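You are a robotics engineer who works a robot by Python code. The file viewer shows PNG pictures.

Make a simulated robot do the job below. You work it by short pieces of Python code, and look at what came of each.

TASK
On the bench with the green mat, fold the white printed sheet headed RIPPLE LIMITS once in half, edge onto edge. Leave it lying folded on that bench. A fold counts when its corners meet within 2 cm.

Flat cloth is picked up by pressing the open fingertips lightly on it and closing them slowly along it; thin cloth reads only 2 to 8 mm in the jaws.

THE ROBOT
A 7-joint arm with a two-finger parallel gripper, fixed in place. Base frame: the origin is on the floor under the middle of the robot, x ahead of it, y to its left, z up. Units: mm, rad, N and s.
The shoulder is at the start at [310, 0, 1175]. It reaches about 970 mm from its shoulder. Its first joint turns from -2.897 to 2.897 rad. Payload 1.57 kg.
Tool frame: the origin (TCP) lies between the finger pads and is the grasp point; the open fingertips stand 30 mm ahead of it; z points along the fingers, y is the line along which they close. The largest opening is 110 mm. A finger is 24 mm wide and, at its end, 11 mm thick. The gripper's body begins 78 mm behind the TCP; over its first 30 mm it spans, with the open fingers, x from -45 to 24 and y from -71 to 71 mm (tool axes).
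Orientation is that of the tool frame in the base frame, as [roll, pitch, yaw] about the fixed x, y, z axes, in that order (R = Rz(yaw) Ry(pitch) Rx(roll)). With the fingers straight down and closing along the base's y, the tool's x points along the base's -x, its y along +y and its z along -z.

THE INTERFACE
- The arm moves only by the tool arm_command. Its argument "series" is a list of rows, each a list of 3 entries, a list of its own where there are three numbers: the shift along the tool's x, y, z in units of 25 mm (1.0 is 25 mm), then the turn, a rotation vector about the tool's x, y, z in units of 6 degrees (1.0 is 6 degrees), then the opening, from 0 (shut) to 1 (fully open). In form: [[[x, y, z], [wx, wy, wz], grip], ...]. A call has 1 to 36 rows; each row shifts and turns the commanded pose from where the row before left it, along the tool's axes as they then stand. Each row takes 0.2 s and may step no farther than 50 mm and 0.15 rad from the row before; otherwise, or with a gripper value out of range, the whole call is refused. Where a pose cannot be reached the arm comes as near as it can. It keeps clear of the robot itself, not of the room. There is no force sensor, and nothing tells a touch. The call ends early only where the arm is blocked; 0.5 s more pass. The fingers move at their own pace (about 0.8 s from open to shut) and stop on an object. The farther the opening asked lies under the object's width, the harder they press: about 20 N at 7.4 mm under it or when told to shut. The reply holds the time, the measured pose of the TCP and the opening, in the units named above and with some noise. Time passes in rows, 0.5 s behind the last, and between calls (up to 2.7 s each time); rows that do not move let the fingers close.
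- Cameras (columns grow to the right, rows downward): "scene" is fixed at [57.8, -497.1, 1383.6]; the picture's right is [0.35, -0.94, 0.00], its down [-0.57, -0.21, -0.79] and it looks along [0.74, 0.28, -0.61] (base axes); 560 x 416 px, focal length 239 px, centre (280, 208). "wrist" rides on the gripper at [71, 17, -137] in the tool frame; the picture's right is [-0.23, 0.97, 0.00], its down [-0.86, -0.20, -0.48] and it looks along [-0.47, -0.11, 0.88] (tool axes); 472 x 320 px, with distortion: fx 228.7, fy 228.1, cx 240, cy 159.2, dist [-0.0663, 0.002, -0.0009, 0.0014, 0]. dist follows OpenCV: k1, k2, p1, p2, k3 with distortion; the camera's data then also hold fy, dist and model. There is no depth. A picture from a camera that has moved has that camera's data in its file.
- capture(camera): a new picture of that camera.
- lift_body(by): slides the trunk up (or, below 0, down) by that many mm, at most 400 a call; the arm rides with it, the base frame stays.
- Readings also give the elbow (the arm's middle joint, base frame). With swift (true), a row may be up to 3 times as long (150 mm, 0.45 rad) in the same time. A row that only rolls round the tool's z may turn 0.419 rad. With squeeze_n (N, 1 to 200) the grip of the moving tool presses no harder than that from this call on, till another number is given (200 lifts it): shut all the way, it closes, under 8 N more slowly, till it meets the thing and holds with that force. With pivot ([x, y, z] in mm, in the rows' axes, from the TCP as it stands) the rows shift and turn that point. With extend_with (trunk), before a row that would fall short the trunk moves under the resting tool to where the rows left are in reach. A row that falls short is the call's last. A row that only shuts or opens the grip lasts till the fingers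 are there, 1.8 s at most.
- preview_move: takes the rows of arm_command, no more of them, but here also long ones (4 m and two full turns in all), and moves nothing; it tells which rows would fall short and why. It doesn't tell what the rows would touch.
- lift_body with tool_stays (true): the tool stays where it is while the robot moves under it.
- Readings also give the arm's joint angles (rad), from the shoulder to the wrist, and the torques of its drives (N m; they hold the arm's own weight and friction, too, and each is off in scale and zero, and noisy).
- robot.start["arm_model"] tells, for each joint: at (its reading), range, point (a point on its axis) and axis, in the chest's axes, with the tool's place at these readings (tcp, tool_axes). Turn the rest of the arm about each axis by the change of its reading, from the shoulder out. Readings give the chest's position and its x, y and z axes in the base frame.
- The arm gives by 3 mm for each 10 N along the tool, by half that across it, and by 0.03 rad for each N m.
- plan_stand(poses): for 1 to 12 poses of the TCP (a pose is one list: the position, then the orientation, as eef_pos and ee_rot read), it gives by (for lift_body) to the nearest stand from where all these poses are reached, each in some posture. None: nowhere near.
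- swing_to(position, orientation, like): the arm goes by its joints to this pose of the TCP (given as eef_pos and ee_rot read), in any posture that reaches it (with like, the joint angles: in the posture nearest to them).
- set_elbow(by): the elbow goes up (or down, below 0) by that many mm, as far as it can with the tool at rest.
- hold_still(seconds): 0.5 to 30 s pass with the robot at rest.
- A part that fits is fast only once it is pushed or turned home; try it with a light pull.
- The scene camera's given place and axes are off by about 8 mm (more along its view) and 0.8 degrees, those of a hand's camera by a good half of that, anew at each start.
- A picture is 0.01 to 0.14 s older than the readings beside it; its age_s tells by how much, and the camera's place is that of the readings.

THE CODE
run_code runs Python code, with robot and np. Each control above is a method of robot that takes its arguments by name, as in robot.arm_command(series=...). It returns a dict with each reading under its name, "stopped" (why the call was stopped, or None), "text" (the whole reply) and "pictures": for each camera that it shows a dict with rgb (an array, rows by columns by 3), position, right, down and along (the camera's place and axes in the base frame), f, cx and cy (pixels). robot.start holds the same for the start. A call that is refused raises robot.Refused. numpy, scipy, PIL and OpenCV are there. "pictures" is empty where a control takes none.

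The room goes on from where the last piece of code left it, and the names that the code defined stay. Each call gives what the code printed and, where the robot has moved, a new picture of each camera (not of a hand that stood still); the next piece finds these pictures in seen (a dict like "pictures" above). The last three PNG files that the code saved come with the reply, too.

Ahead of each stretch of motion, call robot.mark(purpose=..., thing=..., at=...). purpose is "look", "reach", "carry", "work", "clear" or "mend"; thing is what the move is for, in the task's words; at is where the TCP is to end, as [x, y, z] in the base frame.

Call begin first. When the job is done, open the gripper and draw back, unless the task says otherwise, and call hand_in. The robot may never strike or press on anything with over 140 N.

Request:
begin()

```text
The code runs in /workdir/runs/start0.
clock: 0.0
eef_pos: [573.9, -391.3, 1105.6]
ee_rot: [3.14, -0.002, -3.141]
opening: 110.0
joint angles: [0.103, 1.801, 1.302, 1.824, 1.276, 1.766, 1.155]
joint torques: [2.37, 17.58, -9.23, -3.31, -0.08, 0.18, -0.04]
elbow: [675.5, -76.3, 1271.5]
trunk travel left (down, up): [-350.0, 260.0]
chest position: [311.2, -0.1, 1173.1]
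chest axes: [[1.0, 0.0, -0.0006], [0.0, 1.0, 0.0004], [0.0006, -0.0004, 1.0]]
at 0 s; pictures: scene, wrist
```

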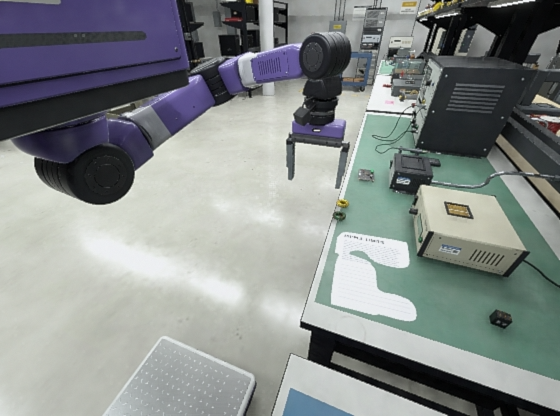

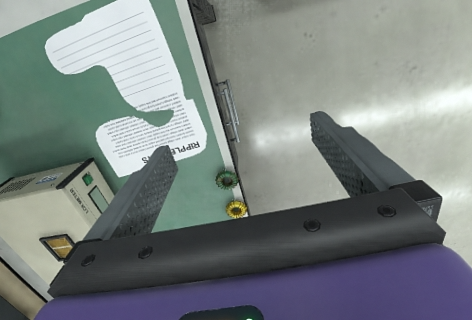

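```python
from PIL import Image
import cv2
print(robot.start.keys())
for k,v in robot.start.items():
    if k!='pictures': print(k,v)
for c,p in robot.start['pictures'].items():
    print(c,{k:v for k,v in p.items() if k!='rgb'})
s=robot.start['pictures']['scene']['rgb']; w=robot.start['pictures']['wrist']['rgb']
Image.fromarray(s[180:400,280:560]).resize((1400,1100),Image.BICUBIC).save('s0.png')
Image.fromarray(w).resize((472*3,320*3),Image.BICUBIC).save('w0.png')
```

```text
dict_keys(['stopped', 'text', 'clock', 'eef_pos', 'ee_rot', 'opening', 'joint angles', 'joint torques', 'elbow', 'trunk travel left (down, up)', 'chest position', 'chest axes', 'pictures', 'arm_model'])
stopped None
text clock: 0.0
eef_pos: [573.9, -391.3, 1105.6]
ee_rot: [3.14, -0.002, -3.141]
opening: 110.0
joint angles: [0.103, 1.801, 1.302, 1.824, 1.276, 1.766, 1.155]
joint torques: [2.37, 17.58, -9.23, -3.31, -0.08, 0.18, -0.04]
elbow: [675.5, -76.3, 1271.5]
trunk travel left (down, up): [-350.0, 260.0]
chest position: [311.2, -0.1, 1173.1]
chest axes: [[1.0, 0.0, -0.0006], [0.0, 1.0, 0.0004], [0.0006, -0.0004, 1.0]]
clock 0.0
eef_pos [573.9, -391.3, 1105.6]
ee_rot [3.14, -0.002, -3.141]
opening 110.0
joint angles [0.103, 1.801, 1.302, 1.824, 1.276, 1.766, 1.155]
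joint torques [2.37, 17.58, -9.23, -3.31, -0.08, 0.18, -0.04]
elbow [675.5, -76.3, 1271.5]
trunk travel left (down, up) [-350.0, 260.0]
chest position [311.2, -0.1, 1173.1]
chest axes [[1.0, 0.0, -0.0006], [0.0, 1.0, 0.0004], [0.0006, -0.0004, 1.0]]
arm_model {'at': [0.10263, 1.80083, 1.30184, 1.82387, 1.27549, 1.76558, 1.15488], 'range': [[-2.86234, 2.86234], [-1.46608, 2.16421], [-2.56563, 2.56563], [0.03491, 2.56563], [-2.86234, 2.86234], [-2.00713, 2.00713], [-3.00197, 3.00197]], 'point': [[-0.8, 0.5, 101.0], [-0.7, 0.4, 1.0], [110.1, -11.0, 27.1], [362.7, -73.8, 98.1], [353.9, -183.8, 129.9], [262.6, -390.2, 174.5], [262.7, -390.3, 104.5]], 'axis': [[0.0006, -0.0004, -1.0], [-0.1025, -0.9947, 0.0003], [0.9684, -0.0997, 0.2287], [0.192, -0.2873, -0.9384], [-0.3967, -0.8973, 0.1935], [0.9147, -0.4042, 0.0008], [0.0008, -0.0003, -1.0]], 'slides': [False, False, False, False, False, False, False], 'tcp': [262.8, -390.3, -68.5], 'tool_axes': [[-1.0, 0.0002, -0.0008], [0.0002, 1.0, -0.0003], [0.0008, -0.0003, -1.0]]}
scene {'position': array([  57.8, -497.1, 1383.6]), 'right': array([ 0.3522, -0.9359,  0.    ]), 'down': array([-0.5711, -0.2149, -0.7922]), 'along': array([ 0.7415,  0.279 , -0.6102]), 'f': 239.4, 'cx': 280.0, 'cy': 208.0, 'age_s': 0.042}
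wrist {'position': array([ 502.5, -373.3, 1240.3]), 'right': array([ 0.2271,  0.9739, -0.0011]), 'down': array([ 0.8561, -0.1991,  0.4769]), 'along': array([ 0.4643, -0.1092, -0.8789]), 'f': 228.7, 'cx': 240.0, 'cy': 159.2, 'fy': 228.1, 'dist': array([-0.0663,  0.002 , -0.0009,  0.0014,  0.    ]), 'model': 'radial', 'age_s': 0.016}
at 0 s; pictures: s0.png, w0.png
```

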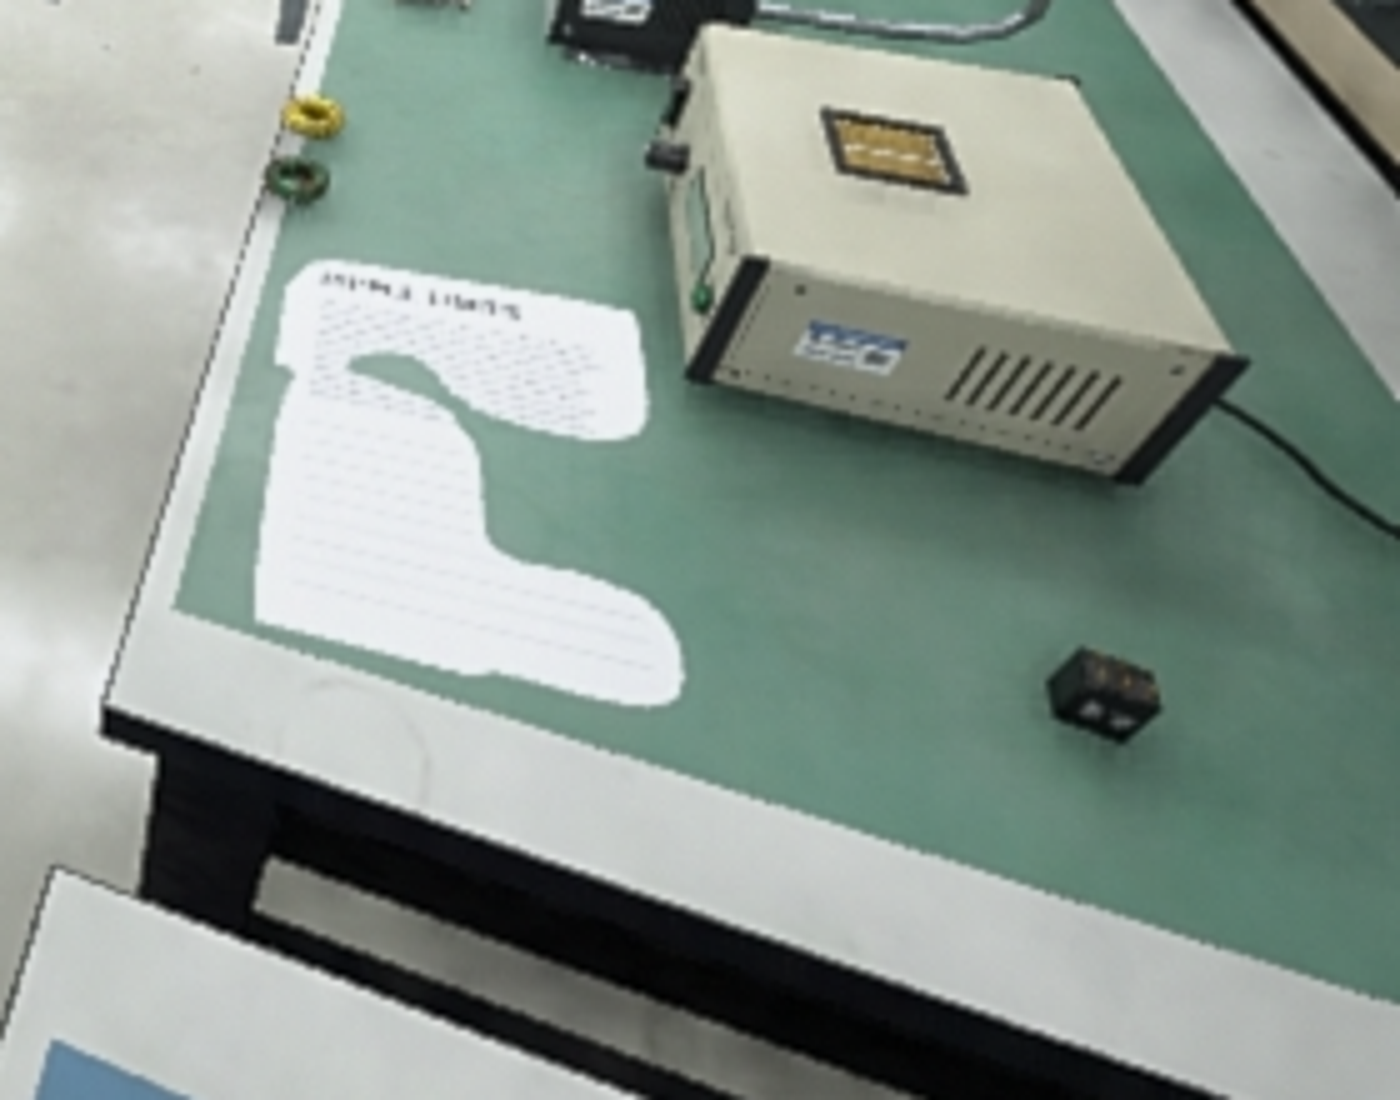

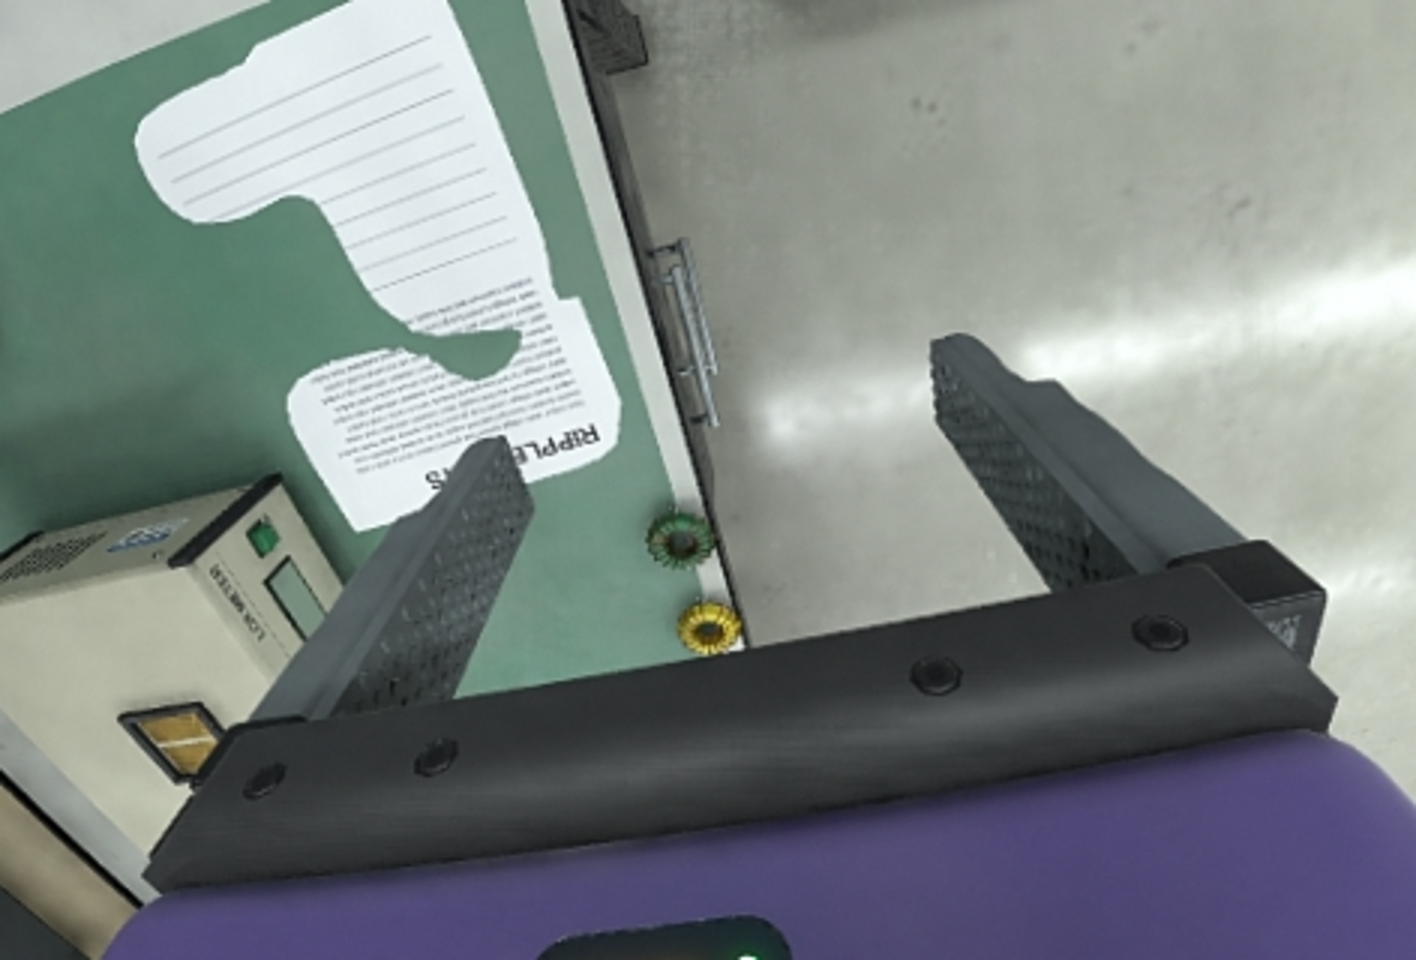

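```python
from scipy.spatial.transform import Rotation as Rot
def ray(p,u,v):
    if 'dist' in p:
        K=np.array([[p['f'],0,p['cx']],[0,p['fy'],p['cy']],[0,0,1]])
        x,y=cv2.undistortPoints(np.array([[[u,v]]],float),K,np.array(p['dist']))[0,0]
    else:
        x,y=(u-p['cx'])/p['f'],(v-p['cy'])/p['f']
    d=x*np.array(p['right'])+y*np.array(p['down'])+np.array(p['along'])
    return np.array(p['position'],float),d/np.linalg.norm(d)
def onz(p,u,v,z):
    o,d=ray(p,u,v); return o+d*(z-o[2])/d[2]
def proj(p,P):
    P=np.atleast_2d(np.array(P,float))-p['position']
    x=P@p['right']/(P@p['along']); y=P@p['down']/(P@p['along'])
    if 'dist' in p:
        k1,k2,p1,p2,k3=p['dist']; r2=x*x+y*y; f=1+k1*r2+k2*r2*r2
        x,y=x*f+2*p1*x*y+p2*(r2+2*x*x), y*f+p1*(r2+2*y*y)+2*p2*x*y
        return np.c_[x*p['f']+p['cx'],y*p['fy']+p['cy']]
    return np.c_[x*p['f']+p['cx'],y*p['f']+p['cy']]
def tri(*obs):
    A=np.zeros((3,3));b=np.zeros(3);rs=[]
    for p,u,v in obs:
        o,d=ray(p,u,v);M=np.eye(3)-np.outer(d,d);A+=M;b+=M@o;rs.append((o,M))
    X=np.linalg.solve(A,b)
    return X,[round(float(np.linalg.norm(M@(X-o))),1) for o,M in rs]
S0=robot.start['pictures']['scene'];W0=robot.start['pictures']['wrist']
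def sp(U,V): return (S0,280+(U+.5)/5-.5,180+(V+.5)/5-.5)
def wp(U,V): return (W0,(U+.5)/3-.5,(V+.5)/3-.5)
for n,a,b in [('yellow',sp(313,116),wp(709,628)),('green',sp(297,180),wp(680,540)),('TRcorner',sp(636,311),wp(357,531)),('notch',sp(277,364),wp(580,297)),('holeTip',sp(349,366),wp(521,333)),('neck',sp(460,403),wp(410,340)),('meterlabel',sp(895,152),wp(178,742)),('button',sp(703,296),wp(262,537)),('notch2',sp(487,675),wp(250,55))]:
    print(n,tri(a,b))
def ortho(p,z,x0=200,x1=800,y0=-1000,y1=-400,sc=2):
    # up = +x, left = +y
    xs=np.arange(x1,x0,-1/sc);ys=np.arange(y1,y0,-1/sc)
    X,Y=np.meshgrid(xs,ys,indexing='ij')
    P=np.c_[X.ravel(),Y.ravel(),np.full(X.size,z)]
    uv=proj(p,P)
    Q=P-p['position']; al=Q@p['along']; r=np.hypot(Q@p['right'],Q@p['down'])/np.maximum(al,1e-6)
    uv[(al<=0)|(r>1.9)]=-100
    uv=uv.reshape(*X.shape,2).astype(np.float32)
    im=cv2.remap(p['rgb'],uv[...,0],uv[...,1],cv2.INTER_CUBIC)
    for x in range(int(np.ceil(x0/50))*50,x1,50):
        r=int((x1-x)*sc);cv2.line(im,(0,r),(14,r),(255,0,0),1);cv2.putText(im,str(x),(16,r+4),0,0.4,(255,0,0),1)
        for y in range(int(np.ceil(y0/50))*50,y1,50):
            c=int((y1-y)*sc);cv2.drawMarker(im,(c,r),(255,0,0),cv2.MARKER_CROSS,5,1)
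    for y in range(int(np.ceil(y0/50))*50,y1,50):
        c=int((y1-y)*sc);cv2.putText(im,str(y),(c-18,14),0,0.4,(255,0,0),1)
    return im
```

```text
yellow (array([ 839.32956494, -460.74570419,  836.45134978]), [1.4, 1.4])
green (array([ 757.14310583, -462.08086164,  835.85136218]), [1.0, 1.0])
TRcorner (array([ 696.43865236, -683.5820581 ,  840.03606261]), [0.6, 0.6])
notch (array([ 579.28356531, -478.76039104,  831.98717688]), [0.9, 0.9])
holeTip (array([ 591.27665483, -520.17069898,  833.96132832]), [0.6, 0.6])
neck (array([ 577.00923007, -584.09786299,  842.84451973]), [0.0, 0.0])
meterlabel (array([ 761.37824064, -794.05224211,  953.01885417]), [3.3, 3.3])
button (array([ 659.16977761, -701.94740018,  895.57379732]), [1.7, 1.7])
notch2 (array([ 412.89206427, -606.89565077,  839.92307123]), [0.9, 0.9])
at 0 s; pictures: none, as the robot has not moved
```

```python
a=ortho(S0,835,300,900,-900,-350);b=ortho(W0,835,300,900,-900,-350)
Image.fromarray(a).save('os.png');Image.fromarray(b).save('ow.png')
```

```text
at 0 s; pictures: os.png, ow.png
```

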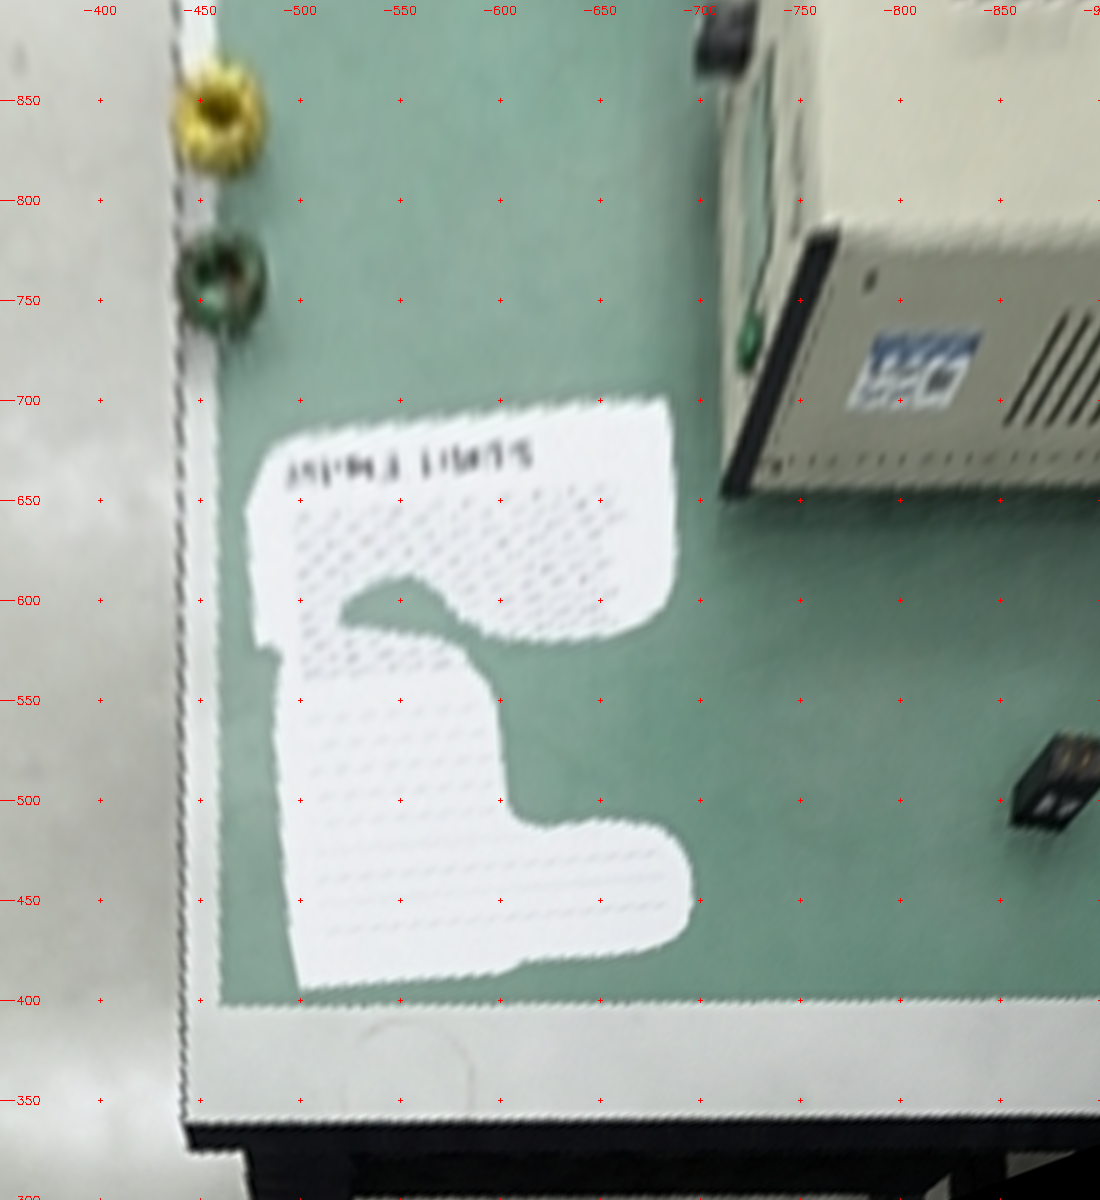

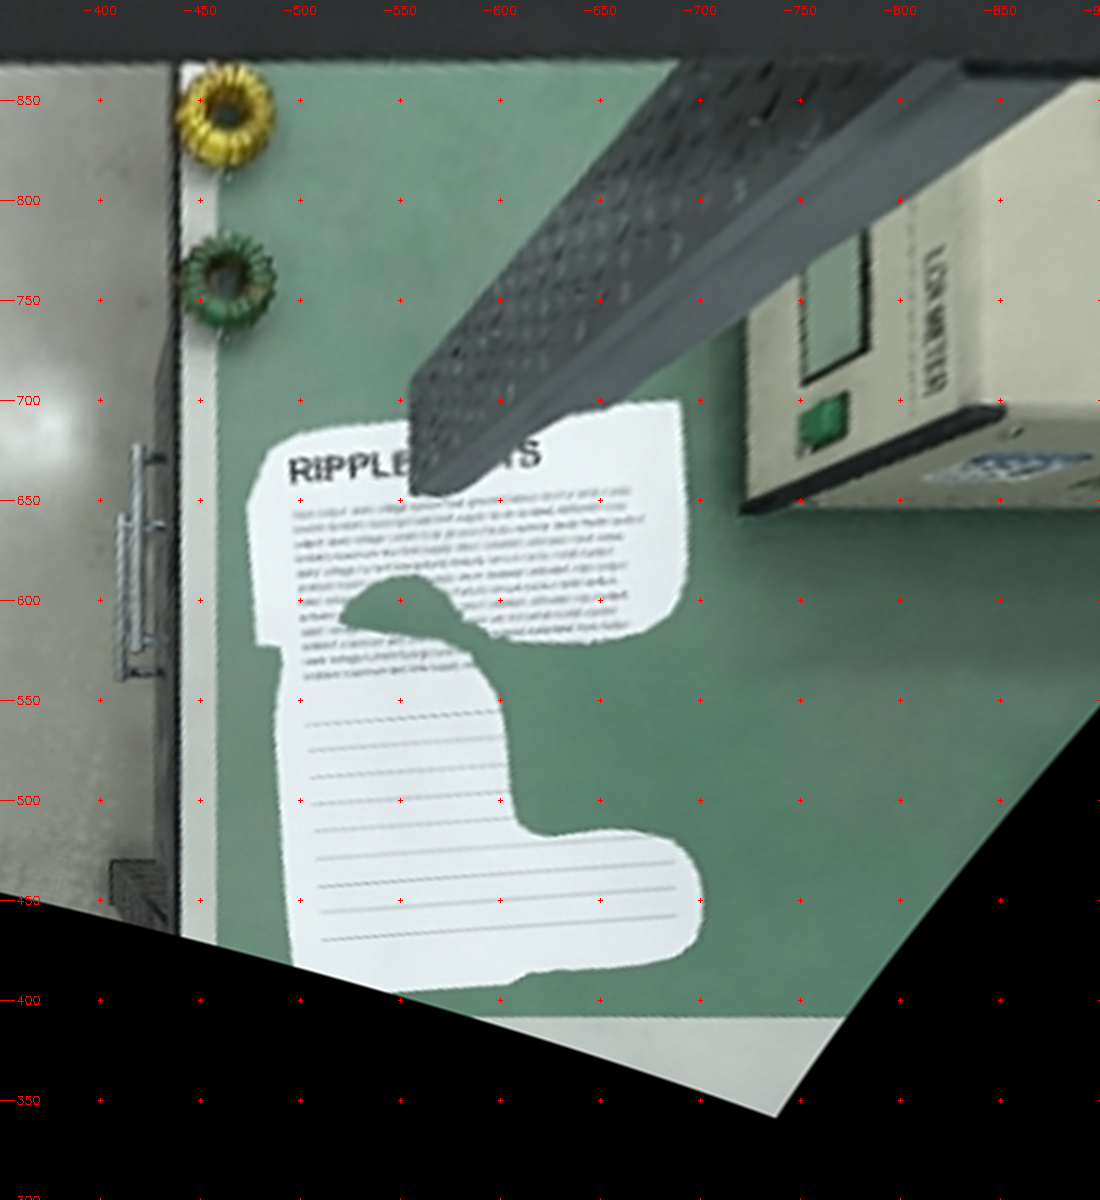

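```python
def Rof(rpy): return Rot.from_euler('xyz',rpy)
cmd={'p':np.array(robot.start['eef_pos'],float),'R':Rof(robot.start['ee_rot']),'g':1.0}
def rows_for(poses,c=None):
    c=dict(c or cmd);rows=[]
    for p,R,g in poses:
        sh=c['R'].inv().apply(np.array(p)-c['p'])/25
        w=(c['R'].inv()*R).as_rotvec()/np.radians(6)
        rows.append([sh.tolist(),w.tolist(),float(g)]);c={'p':np.array(p,float),'R':R,'g':g}
    return rows,c
log=[]
def go(poses,**kw):
    global cmd
    rows,c=rows_for(poses)
    r=robot.arm_command(series=rows,**kw);cmd=c;log.append(r)
    print(r['text']);print('stopped',r['stopped'],'cmd',cmd['p'].round(1),'err',(np.array(r['eef_pos'])-cmd['p']).round(1),'rot err',(Rof(r['ee_rot'])*cmd['R'].inv()).as_rotvec().round(4))
    return r
def seg(p1,R1,g1,n,c=None,ease=True):
    c=c or cmd;out=[];w=(c['R'].inv()*R1).as_rotvec()
    for i in range(1,n+1):
        t=i/n
        if ease: t=0.5*t+0.5*(1-np.cos(np.pi*t))/2
        out.append((c['p']+(np.array(p1)-c['p'])*t,c['R']*Rot.from_rotvec(w*t),c['g']+(g1-c['g'])*t))
    return out
def last(ps): return {'p':np.array(ps[-1][0],float),'R':ps[-1][1],'g':ps[-1][2]}
ang=np.radians(4.3)
U=np.array([np.cos(ang),np.sin(ang),0]);V=np.array([np.sin(ang),-np.cos(ang),0]);Z=np.array([0,0,1.])
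def Rtool(tilt=0):
    # tool x = V (sheet's right), fingers down; tilt>0: fingers point toward +U
    z=-Z*np.cos(tilt)+U*np.sin(tilt);x=V;y=np.cross(z,x)
    return Rot.from_matrix(np.c_[x,y,z])
print(Rtool().as_matrix().round(2),Rtool().as_euler('xyz'))
topmid=np.array([690,-582,838.])
hover=topmid-U*33+Z*(30+75)
ps=seg(hover,Rtool(),0.71,15)
ps2=seg(hover-Z*75,Rtool(),0.71,3,last(ps))
ps3=seg(topmid-U*140+Z*170,Rtool(0.4),0.71,6,last(ps2))
ps4=seg(topmid-U*280+Z*40,Rtool(0.85),0.71,6,last(ps3))
print(robot.preview_move(series=rows_for(ps+ps2+ps3+ps4)[0])['text'])
print('other bench corner',onz(S0,291,354,838),onz(S0,291,354,900))
```

```text
[[ 0.07 -1.    0.  ]
 [-1.   -0.07  0.  ]
 [ 0.   -0.   -1.  ]] [ 3.14159265  0.         -1.49574717]
every row is in reach
other bench corner [ 262.09784321 -444.73289681  838.        ] [ 238.88217921 -450.68370399  900.        ]
at 0 s; pictures: scene, wrist
```

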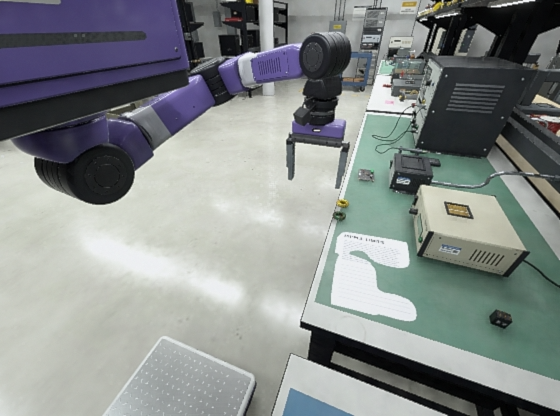

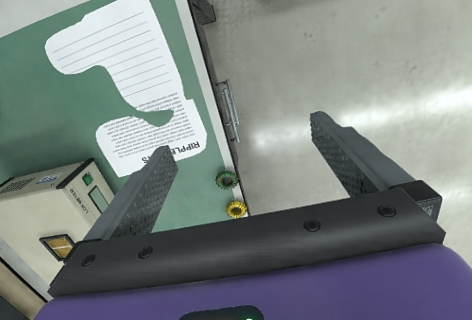

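```python
hover=topmid-U*33+Z*(30+60)
robot.mark(purpose="reach",thing="white printed sheet RIPPLE LIMITS, far edge",at=(topmid-U*33+Z*30).round().tolist())
r=go(seg(hover,Rtool(),0.71,15))
W1=robot.capture(camera='wrist')['pictures']['wrist'];S1=robot.capture(camera='scene')['pictures']['scene']
Image.fromarray(W1['rgb']).resize((472*3,320*3),Image.BICUBIC).save('w1.png')
Image.fromarray(ortho(W1,838,350,800,-800,-400,2.5)).save('ow.png')
print({k:v for k,v in W1.items() if k!='rgb'})
```

```text
clock: 3.5
eef_pos: [657.5, -584.3, 926.8]
ee_rot: [3.14, -0.003, -1.497]
opening: 77.9
joint angles: [0.599, 1.609, 1.663, 0.929, 1.484, 1.515, -0.028]
joint torques: [3.01, 25.57, -8.25, -2.0, -0.04, 0.23, -0.06]
elbow: [603.5, -245.2, 1188.1]
joints allow a turn about the tool's z of: [2.967, -2.967]
trunk travel left (down, up): [-350.0, 260.0]
chest position: [311.2, -0.6, 1173.1]
chest axes: [[1.0, 0.0, -0.0006], [0.0, 1.0, 0.0008], [0.0006, -0.0008, 1.0]]
stopped None cmd [ 657.1 -584.5  928. ] err [ 0.4  0.2 -1.2] rot err [-0.0031  0.0014 -0.0013]
{'position': array([ 646.7, -653.8, 1063.6]), 'right': array([-9.879e-01,  1.555e-01,  3.000e-04]), 'down': array([0.137 , 0.8693, 0.4749]), 'along': array([ 0.0735,  0.4691, -0.88  ]), 'f': 228.7, 'cx': 240.0, 'cy': 159.2, 'fy': 228.1, 'dist': array([-0.0663,  0.002 , -0.0009,  0.0014,  0.    ]), 'model': 'radial', 'age_s': 0.016}
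at 4 s; pictures: scene, wrist, w1.png, ow.png
```

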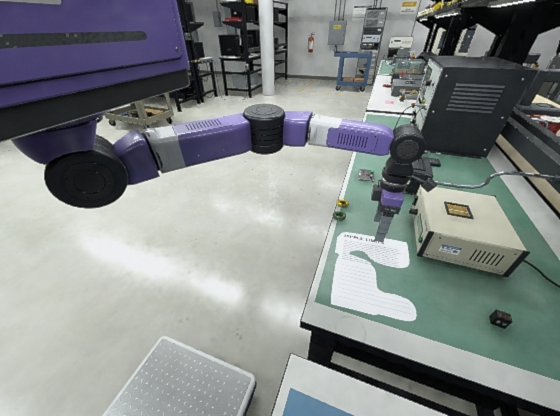

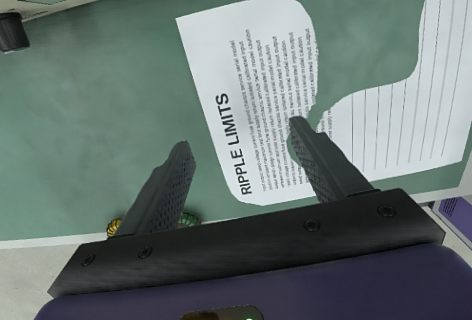

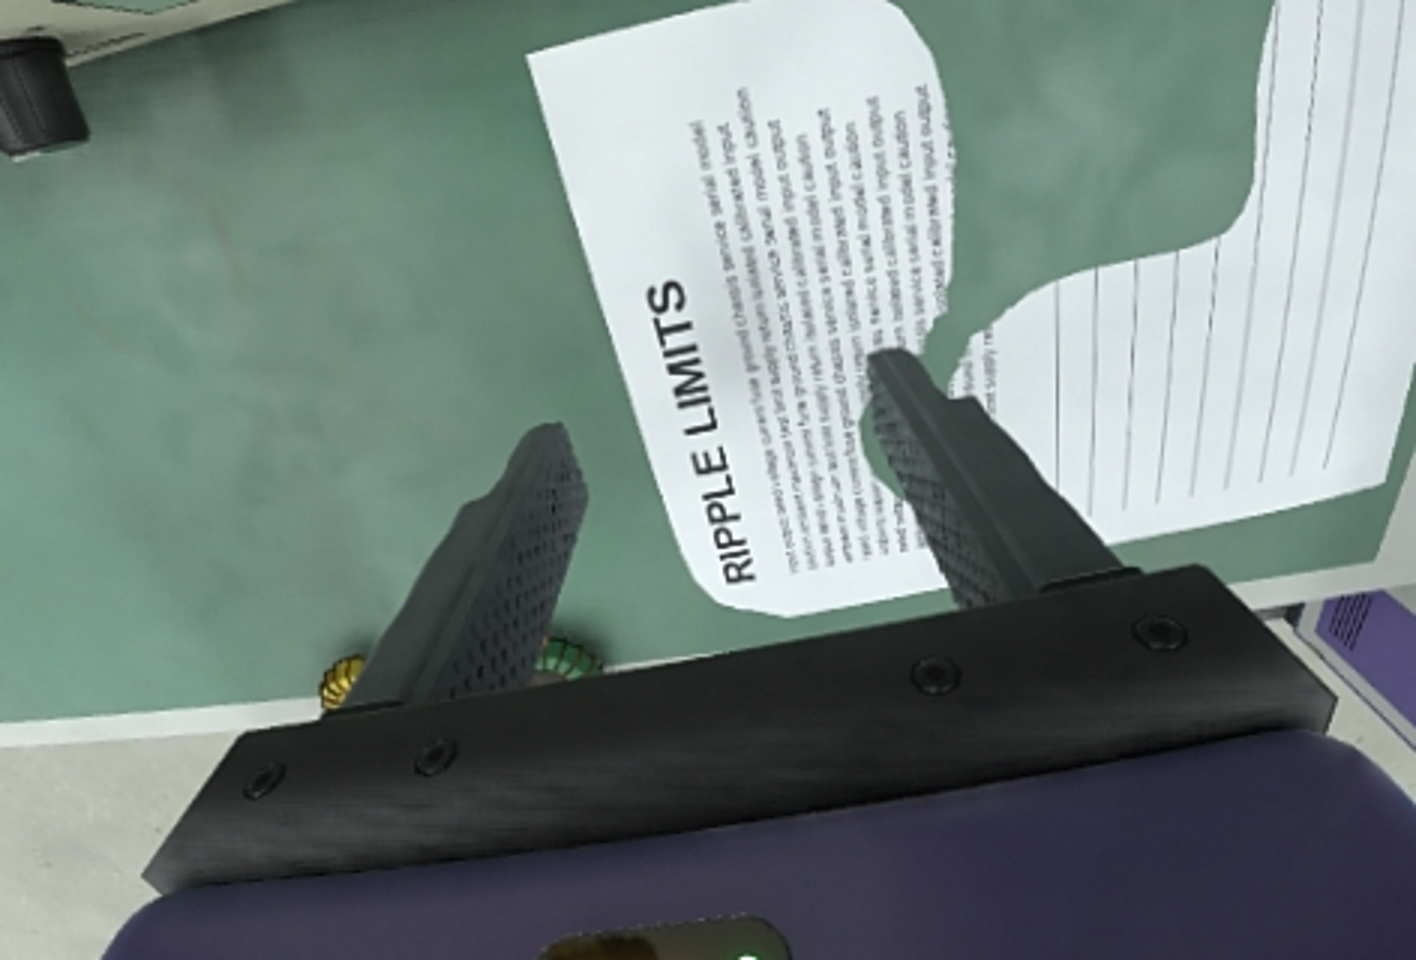

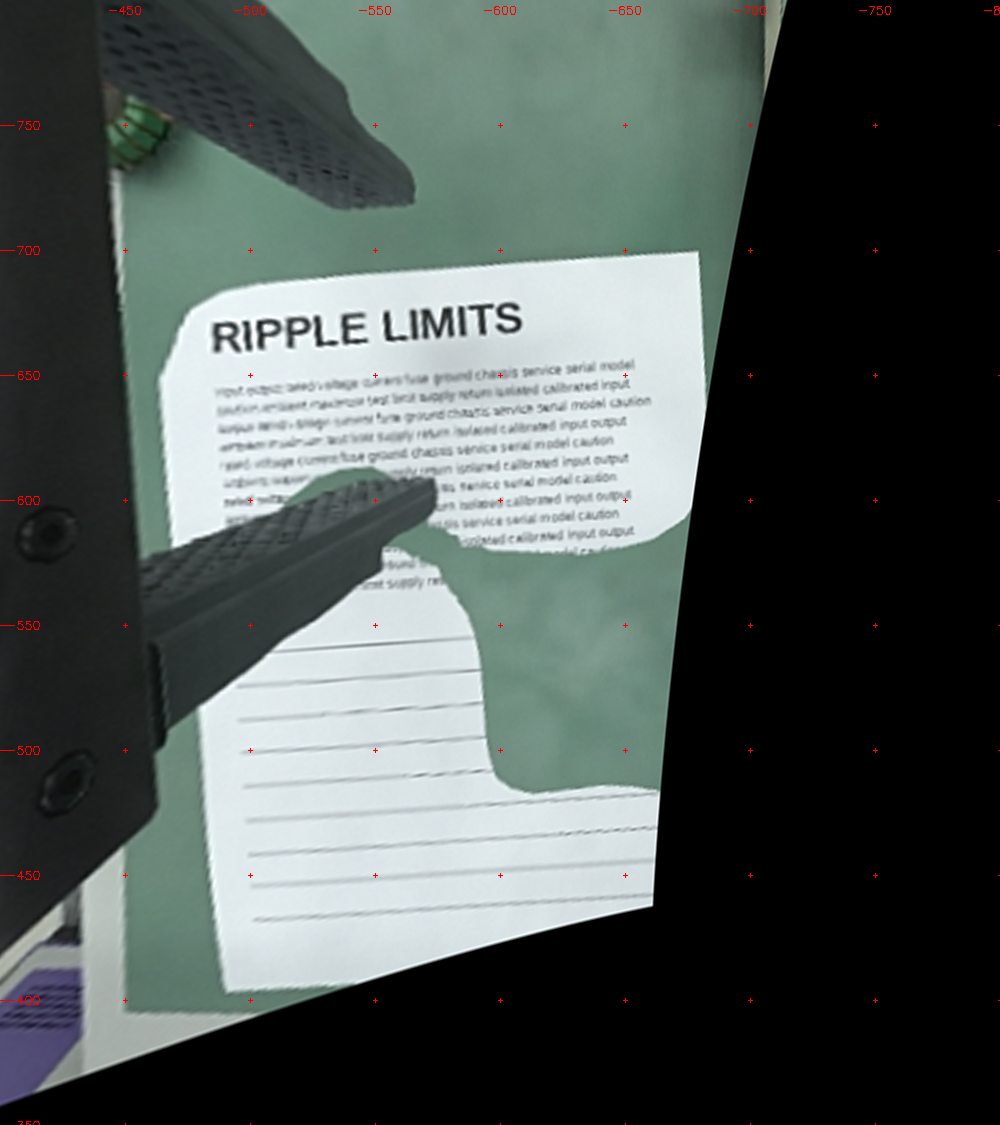

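```python
from scipy.optimize import least_squares
def raw_ortho(p,z,x0,x1,y0,y1,sc):
    xs=np.arange(x1,x0,-1/sc);ys=np.arange(y1,y0,-1/sc)
    X,Y=np.meshgrid(xs,ys,indexing='ij')
    uv=proj(p,np.c_[X.ravel(),Y.ravel(),np.full(X.size,z)]).reshape(*X.shape,2).astype(np.float32)
    return cv2.remap(p['rgb'],uv[...,0],uv[...,1],cv2.INTER_CUBIC)
def match(pa,pb,pts,z=838,h=14,srch=16,sc=3):
    out=[]
    for x,y in pts:
        A=raw_ortho(pa,z,x-h,x+h,y-h,y+h,sc)[...,0].astype(np.float32)
        B=raw_ortho(pb,z,x-h-srch,x+h+srch,y-h-srch,y+h+srch,sc)[...,0].astype(np.float32)
        m=cv2.matchTemplate(B,A,cv2.TM_CCOEFF_NORMED);_,mx,_,(c,r_)=cv2.minMaxLoc(m)
        dx=srch-r_/sc;dy=srch-c/sc
        print((x,y),round(mx,3),round(dx,1),round(dy,1))
        out.append((proj(pa,[x,y,z])[0],proj(pb,[x+dx,y+dy,z])[0],mx))
    return out
pts=[(699,-679),(668,-492),(670,-520),(680,-478),(650,-467),(487,-602),(584,-660),(540,-588),(434,-505),(500,-500),(672,-604)]
M01=match(W1,W0,pts)
M1s=match(W1,S0,[(699,-679),(680,-478),(487,-602),(404,-491),(398,-452),(668,-492),(672,-604)])
Image.fromarray(W1['rgb'][100:190,150:340]).resize((190*7,90*7),Image.BICUBIC).save('a.png')
Image.fromarray(W0['rgb'][100:190,150:340]).resize((190*7,90*7),Image.BICUBIC).save('b.png')
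def toolcam(p,r):
    R=Rof(r['ee_rot']).inv()
    return dict(p,position=R.apply(p['position']-np.array(r['eef_pos'])),right=R.apply(p['right']),down=R.apply(p['down']),along=R.apply(p['along']))
T1=toolcam(W1,r);T0=toolcam(W0,robot.start)
print(T1['position'],T0['position'],T1['along'],T0['along'])
for T,g in((T1,39),(T0,55)):
    print(((proj(T,[[12,g,30],[-12,g,30],[12,-g,30],[-12,-g,30]])-[150,100]+.5)*7).round())
```

```text
(699, -679) 0.969 -1.0 -8.3
(668, -492) 0.909 -1.7 -9.0
(670, -520) 0.894 -1.3 -9.0
(680, -478) 0.982 -1.7 -8.7
(650, -467) 0.996 -1.3 -8.7
(487, -602) 0.984 -0.7 -9.0
(584, -660) 0.984 -0.7 -8.3
(540, -588) 0.985 -0.7 -8.7
(434, -505) 0.886 -1.3 -8.3
(500, -500) 0.919 -0.7 -9.0
(672, -604) 0.425 -0.7 -9.7
(699, -679) 0.943 -2.3 -3.7
(680, -478) 0.909 -5.3 -9.0
(487, -602) 0.959 1.7 -7.0
(404, -491) 0.811 0.7 -9.3
(398, -452) 0.991 0.3 -10.3
(668, -492) 0.688 -6.0 -8.3
(672, -604) 0.66 -3.0 -6.0
[  68.92465486   16.1123227  -136.56835289] [  71.65857674   18.25659194 -134.52804626] [-0.46504205 -0.10928558  0.87843589] [-0.46599207 -0.11087331  0.8777943 ]
[[964.  87.]
 [993. 287.]
 [272. 241.]
 [338. 423.]]
[[1104.   87.]
 [1124.  289.]
 [ 128.  302.]
 [ 202.  478.]]
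at 4 s; pictures: a.png, b.png
```

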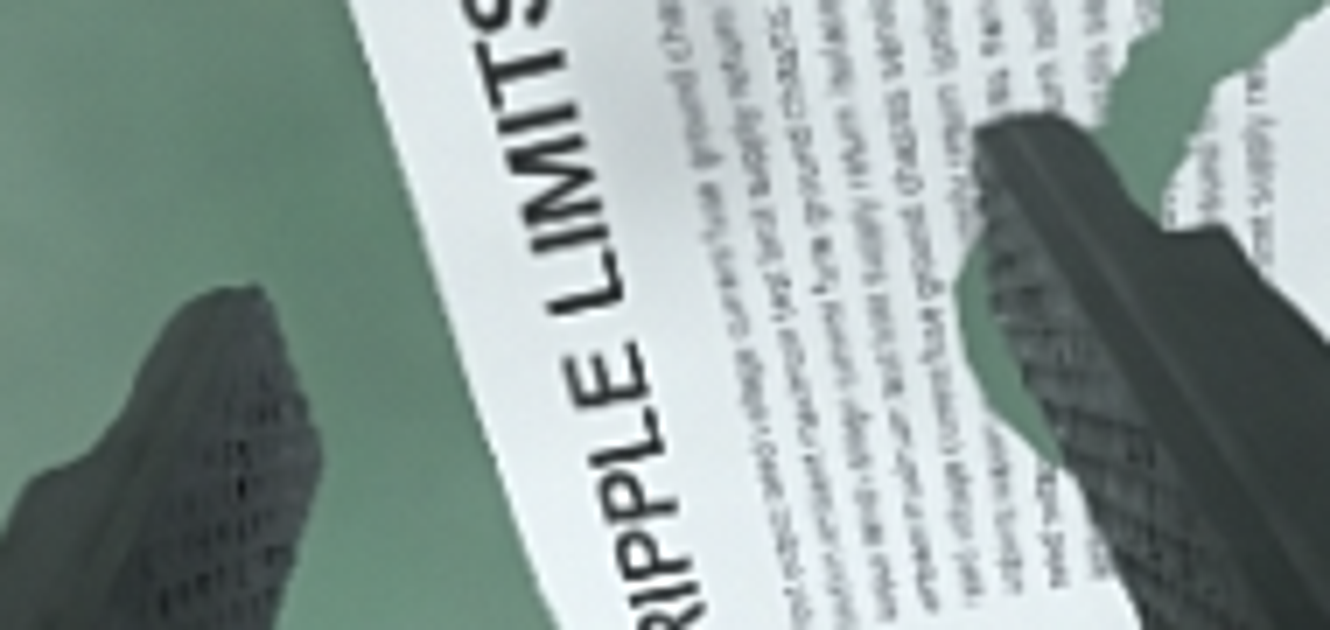

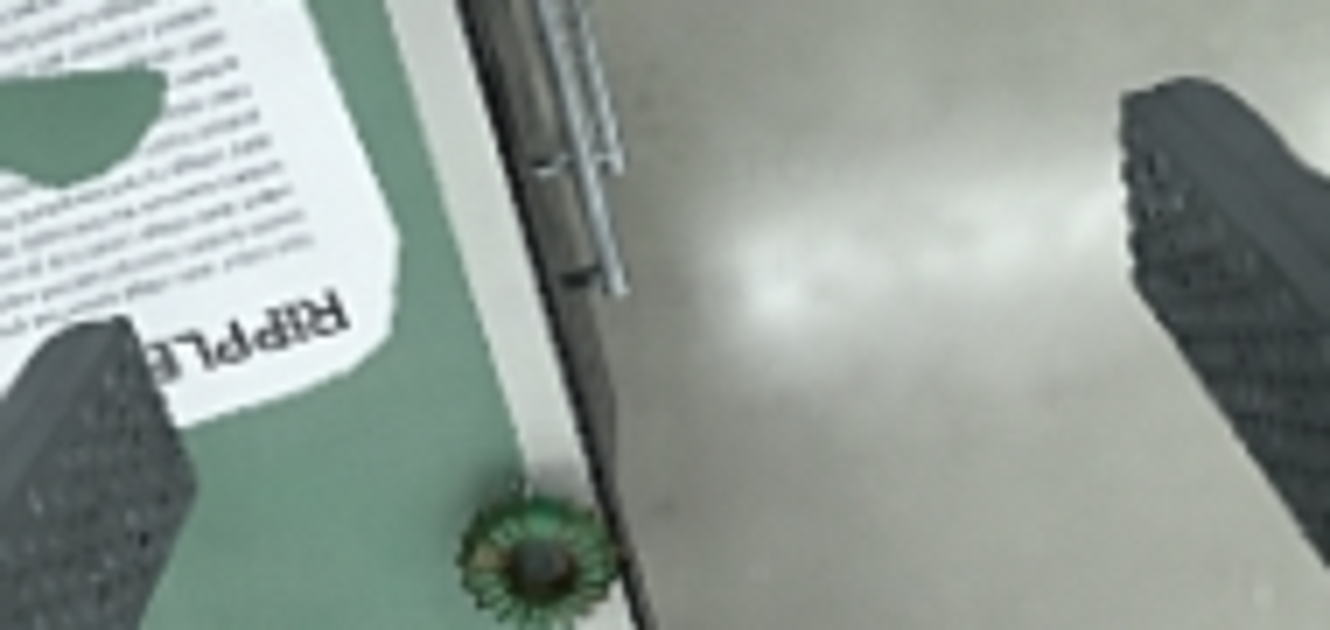

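```python
def still(n=8,cam='wrist',show=False):
    rs=[robot.capture(camera=cam) for _ in range(n)]
    if show:
        for q in rs: print(q.get('clock'),q.get('eef_pos'),q.get('ee_rot'),q['pictures'][cam]['position'],q['pictures'][cam]['along'],q.get('joint torques'))
    p=dict(rs[-1]['pictures'][cam])
    p['rgb']=np.mean([q['pictures'][cam]['rgb'] for q in rs],0).round().astype(np.uint8)
    for k in('position','right','down','along'): p[k]=np.mean([q['pictures'][cam][k] for q in rs],0)
    return p,rs
W1,rs=still(6,show=True)
print(rs[0].keys(), rs[0]['text'])
```

```text
None None None [ 646.7 -653.8 1063.6] [ 0.0735  0.4691 -0.88  ] None
None None None [ 646.7 -653.8 1063.6] [ 0.0735  0.4691 -0.88  ] None
None None None [ 646.7 -653.8 1063.6] [ 0.0735  0.4691 -0.88  ] None
None None None [ 646.7 -653.8 1063.6] [ 0.0735  0.4691 -0.88  ] None
None None None [ 646.7 -653.8 1063.6] [ 0.0735  0.4691 -0.88  ] None
None None None [ 646.7 -653.8 1063.6] [ 0.0735  0.4691 -0.88  ] None
dict_keys(['stopped', 'text', 'taken', 'pictures']) taken
at 4 s; pictures: none, as the robot has not moved
```

```python
def adj(p,e):
    # e: rotation (rad) about and shift (mm) along the camera's own axes
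    A=np.c_[p['right'],p['down'],p['along']];B=A@Rot.from_rotvec(e[:3]).as_matrix()
    return dict(p,position=p['position']+A@e[3:6],right=B[:,0],down=B[:,1],along=B[:,2])
al=(T0['along']+T1['along'])/2;al/=np.linalg.norm(al);ri=(T0['right']+T1['right'])/2;ri-=al*(ri@al);ri/=np.linalg.norm(ri)
TN=dict(T1,position=np.array([71,17,-137.]),right=ri,down=np.cross(al,ri),along=al)
fo=[(38.95,1,1,978,130),(38.95,-1,1,260,287),(38.95,-1,-1,322,452),(55,1,1,1122,95),(55,1,-1,1133,285),(55,-1,1,128,318),(55,-1,-1,197,487)]
def res(x):
    e=x[:6];z=x[6];es=x[7:13];dg,hw=x[13:15];d0=x[15:18];d1=x[18:21]
    a=adj(W1,e);a['position']=a['position']+d1;b=adj(W0,e);b['position']=b['position']+d0;s=adj(S0,es);o=[]
    for u1,u0,m in M01:
        if m>0.85:o+=list((onz(a,*u1,z)-onz(b,*u0,z))[:2]/0.5)
    for u1,u0,m in M1s:
        if m>0.8:o+=list((onz(a,*u1,z)-onz(s,*u0,z))[:2]/[2,1.2])
    t=adj(TN,e)
    for g,sy,sx,Uu,Vv in fo:
        o+=list((proj(t,[sx*hw,sy*(g+dg),30])[0]-(np.array([Uu,Vv])+.5)/7+.5-[150,100])/1.0)
    o+=list(e[:3]/0.006)+list(e[3:]/3)+list(es[:3]/0.01)+list(es[3:]/[5,5,9])+[dg/1.5,(hw-11.5)/1]+list(d0/0.8)+list(d1/0.8)
    return np.array(o)
x0=np.zeros(21);x0[6]=838;x0[14]=12
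f=least_squares(res,x0);print(f.x.round(4),f.cost);print(np.sqrt(np.diag(np.linalg.inv(f.jac.T@f.jac))).round(4));print(f.fun.round(1))
EW=f.x[:6];ES=f.x[7:13];zb=f.x[6]
a=adj(W1,EW);b=adj(W0,EW)
TR=onz(a,(527+.5)/3-.5,(55+.5)/3-.5,zb);BL=onz(a,(1385+.5)/3-.5,(483+.5)/3-.5,zb)
print(TR,BL,np.linalg.norm(TR-BL))
Image.fromarray(ortho(a,zb,350,800,-800,-400,2.5)).save('ow.png')
```

```text
[-3.100000e-03  8.300000e-03 -1.900000e-03 -1.217800e+00 -3.169200e+00
  1.771500e+00  8.399544e+02  4.500000e-03 -1.700000e-03  5.300000e-03
 -2.333300e+00 -1.561900e+00 -3.639800e+00  1.082300e+00  1.128040e+01
  7.172000e-01  3.133000e-01 -1.317000e-01 -6.977000e-01 -3.697000e-01
  8.240000e-02] 7.620043646079167
[2.1000e-03 2.1000e-03 3.2000e-03 5.3240e-01 4.9920e-01 2.0360e+00
 1.6294e+00 5.3000e-03 4.7000e-03 5.7000e-03 3.4731e+00 3.8900e+00
 4.9231e+00 6.1200e-01 3.3350e-01 7.1130e-01 7.5800e-01 7.0920e-01
 7.1210e-01 7.6160e-01 7.1320e-01]
[-0.8  0.3  0.5  0.2 -0.1  0.3  0.3 -0.6  0.1 -0.5  0.1  0.4  0.3 -0.6
  0.2 -0.1  0.3 -0.  -0.4  1.  -0.2 -0.2  0.2  0.2 -0.2 -0.2  0.1 -0.
 -0.   0.3 -1.   0.1 -0.2 -0.3 -0.1  0.3 -0.2  0.6  0.6  0.4 -0.3 -0.6
 -0.3 -1.  -0.5  1.4 -0.3 -0.4 -1.1  0.6  0.4 -0.2  0.5 -0.5 -0.3 -0.4
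  0.7 -0.2  0.9  0.4 -0.2 -0.9 -0.5  0.1]
[ 697.65731783 -679.27103913  839.95439041] [ 404.65024856 -494.50131299  839.95439041] 346.4000495669714
at 4 s; pictures: ow.png
```

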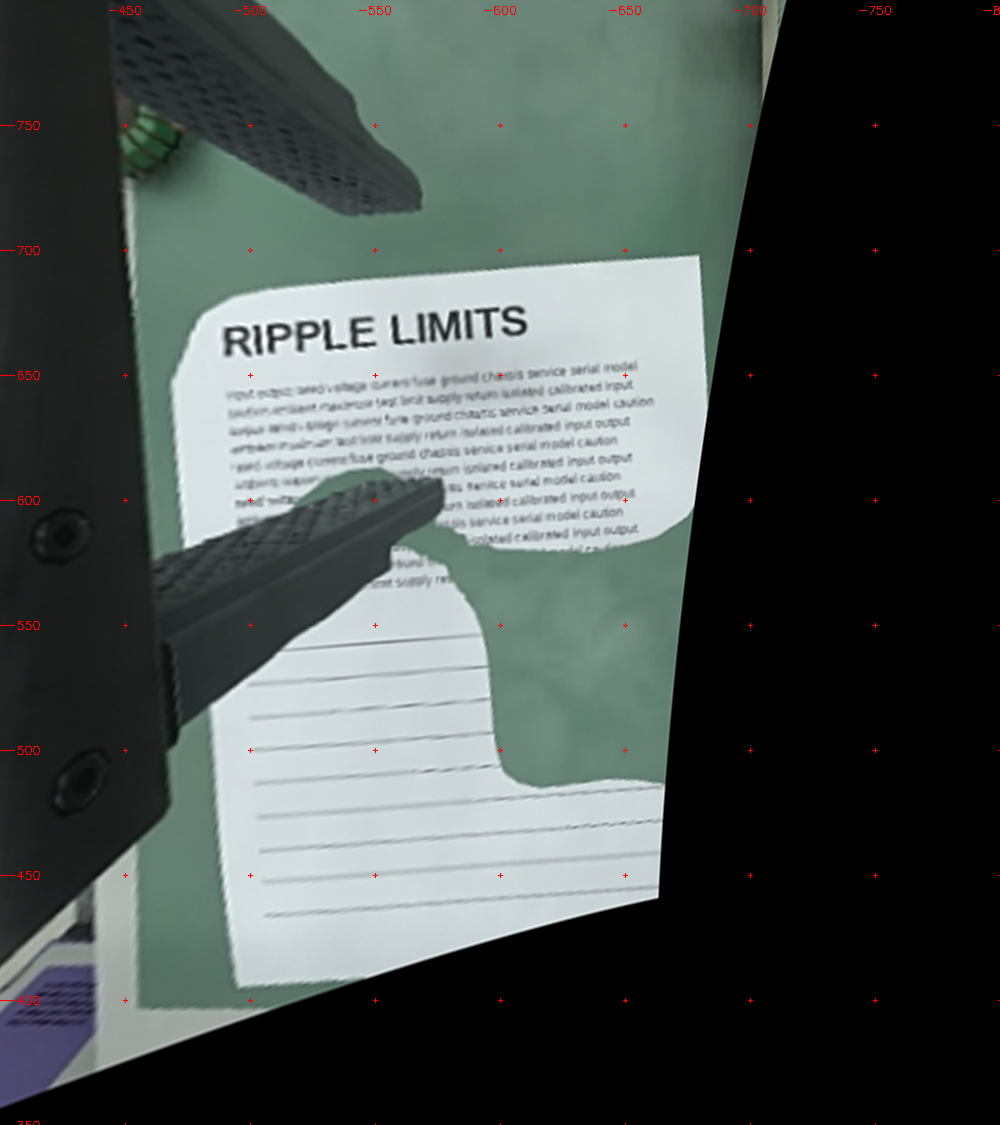

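```python
zb=839.0
topmid=np.array([689.6,-572.4,zb]);botmid=np.array([411.6,-593.4,zb])
off=np.array([0,-1.2,1.4])   # my commanded frame minus the readings
G=topmid-U*33+Z*30+off
robot.mark(purpose="reach",thing="white printed sheet RIPPLE LIMITS, far edge",at=(G-off).round().tolist())
ps=seg(G+Z*8,Rtool(),0.71,4,ease=False);ps+=seg(G+Z*2.5,Rtool(),0.71,2,last(ps),ease=False)
r=go(ps)
W2,_=still(4);print(W2['position'])
Image.fromarray(W2['rgb']).resize((472*3,320*3),Image.BICUBIC).save('w1.png')
Image.fromarray(ortho(adj(W2,EW),zb,350,800,-800,-400,2.5)).save('ow.png')
M21=match(adj(W2,EW),adj(W1,EW),[(668,-492),(670,-520),(672,-604),(672,-560),(645,-620),(645,-540)],z=zb,h=10,srch=6,sc=5)
for u2,u1,m in M21: print(tri((adj(W2,EW),*u2),(adj(W1,EW),*u1)))
```

```text
clock: 5.6
eef_pos: [657.9, -575.8, 872.5]
ee_rot: [3.14, -0.005, -1.499]
opening: 77.9
joint angles: [0.576, 1.538, 1.7, 0.967, 1.524, 1.44, -0.044]
joint torques: [1.98, 24.35, -7.9, -1.08, -0.1, 0.24, -0.02]
elbow: [609.7, -239.9, 1156.0]
joints allow a turn about the tool's z of: [2.967, -2.967]
trunk travel left (down, up): [-350.0, 260.0]
chest position: [311.2, -0.6, 1173.1]
chest axes: [[1.0, 0.0, -0.0006], [0.0, 1.0, 0.0008], [0.0006, -0.0008, 1.0]]
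stopped None cmd [ 656.7 -576.1  872.9] err [ 1.2  0.3 -0.4] rot err [-0.0051  0.0012 -0.0033]
[ 646.5 -646.8 1009.7]
(668, -492) 0.256 1.6 -4.6
(670, -520) 0.98 0.8 0.6
(672, -604) 0.985 0.8 1.0
(672, -560) 0.97 0.8 0.8
(645, -620) 0.942 1.0 1.0
(645, -540) 0.943 1.0 0.6
(array([ 666.5318102 , -511.14886006,  859.35453259]), [1.0, 1.0])
(array([ 670.95909467, -516.43299319,  834.27379199]), [0.3, 0.3])
(array([ 676.00462007, -596.48329414,  811.29046745]), [0.1, 0.1])
(array([ 673.70857583, -554.72672656,  828.90855033]), [0.2, 0.2])
(array([ 645.63694067, -621.78654884,  852.46740908]), [0.7, 0.7])
(array([ 645.44496316, -537.25443531,  834.83173035]), [0.5, 0.5])
at 6 s; pictures: scene, wrist, w1.png, ow.png
```

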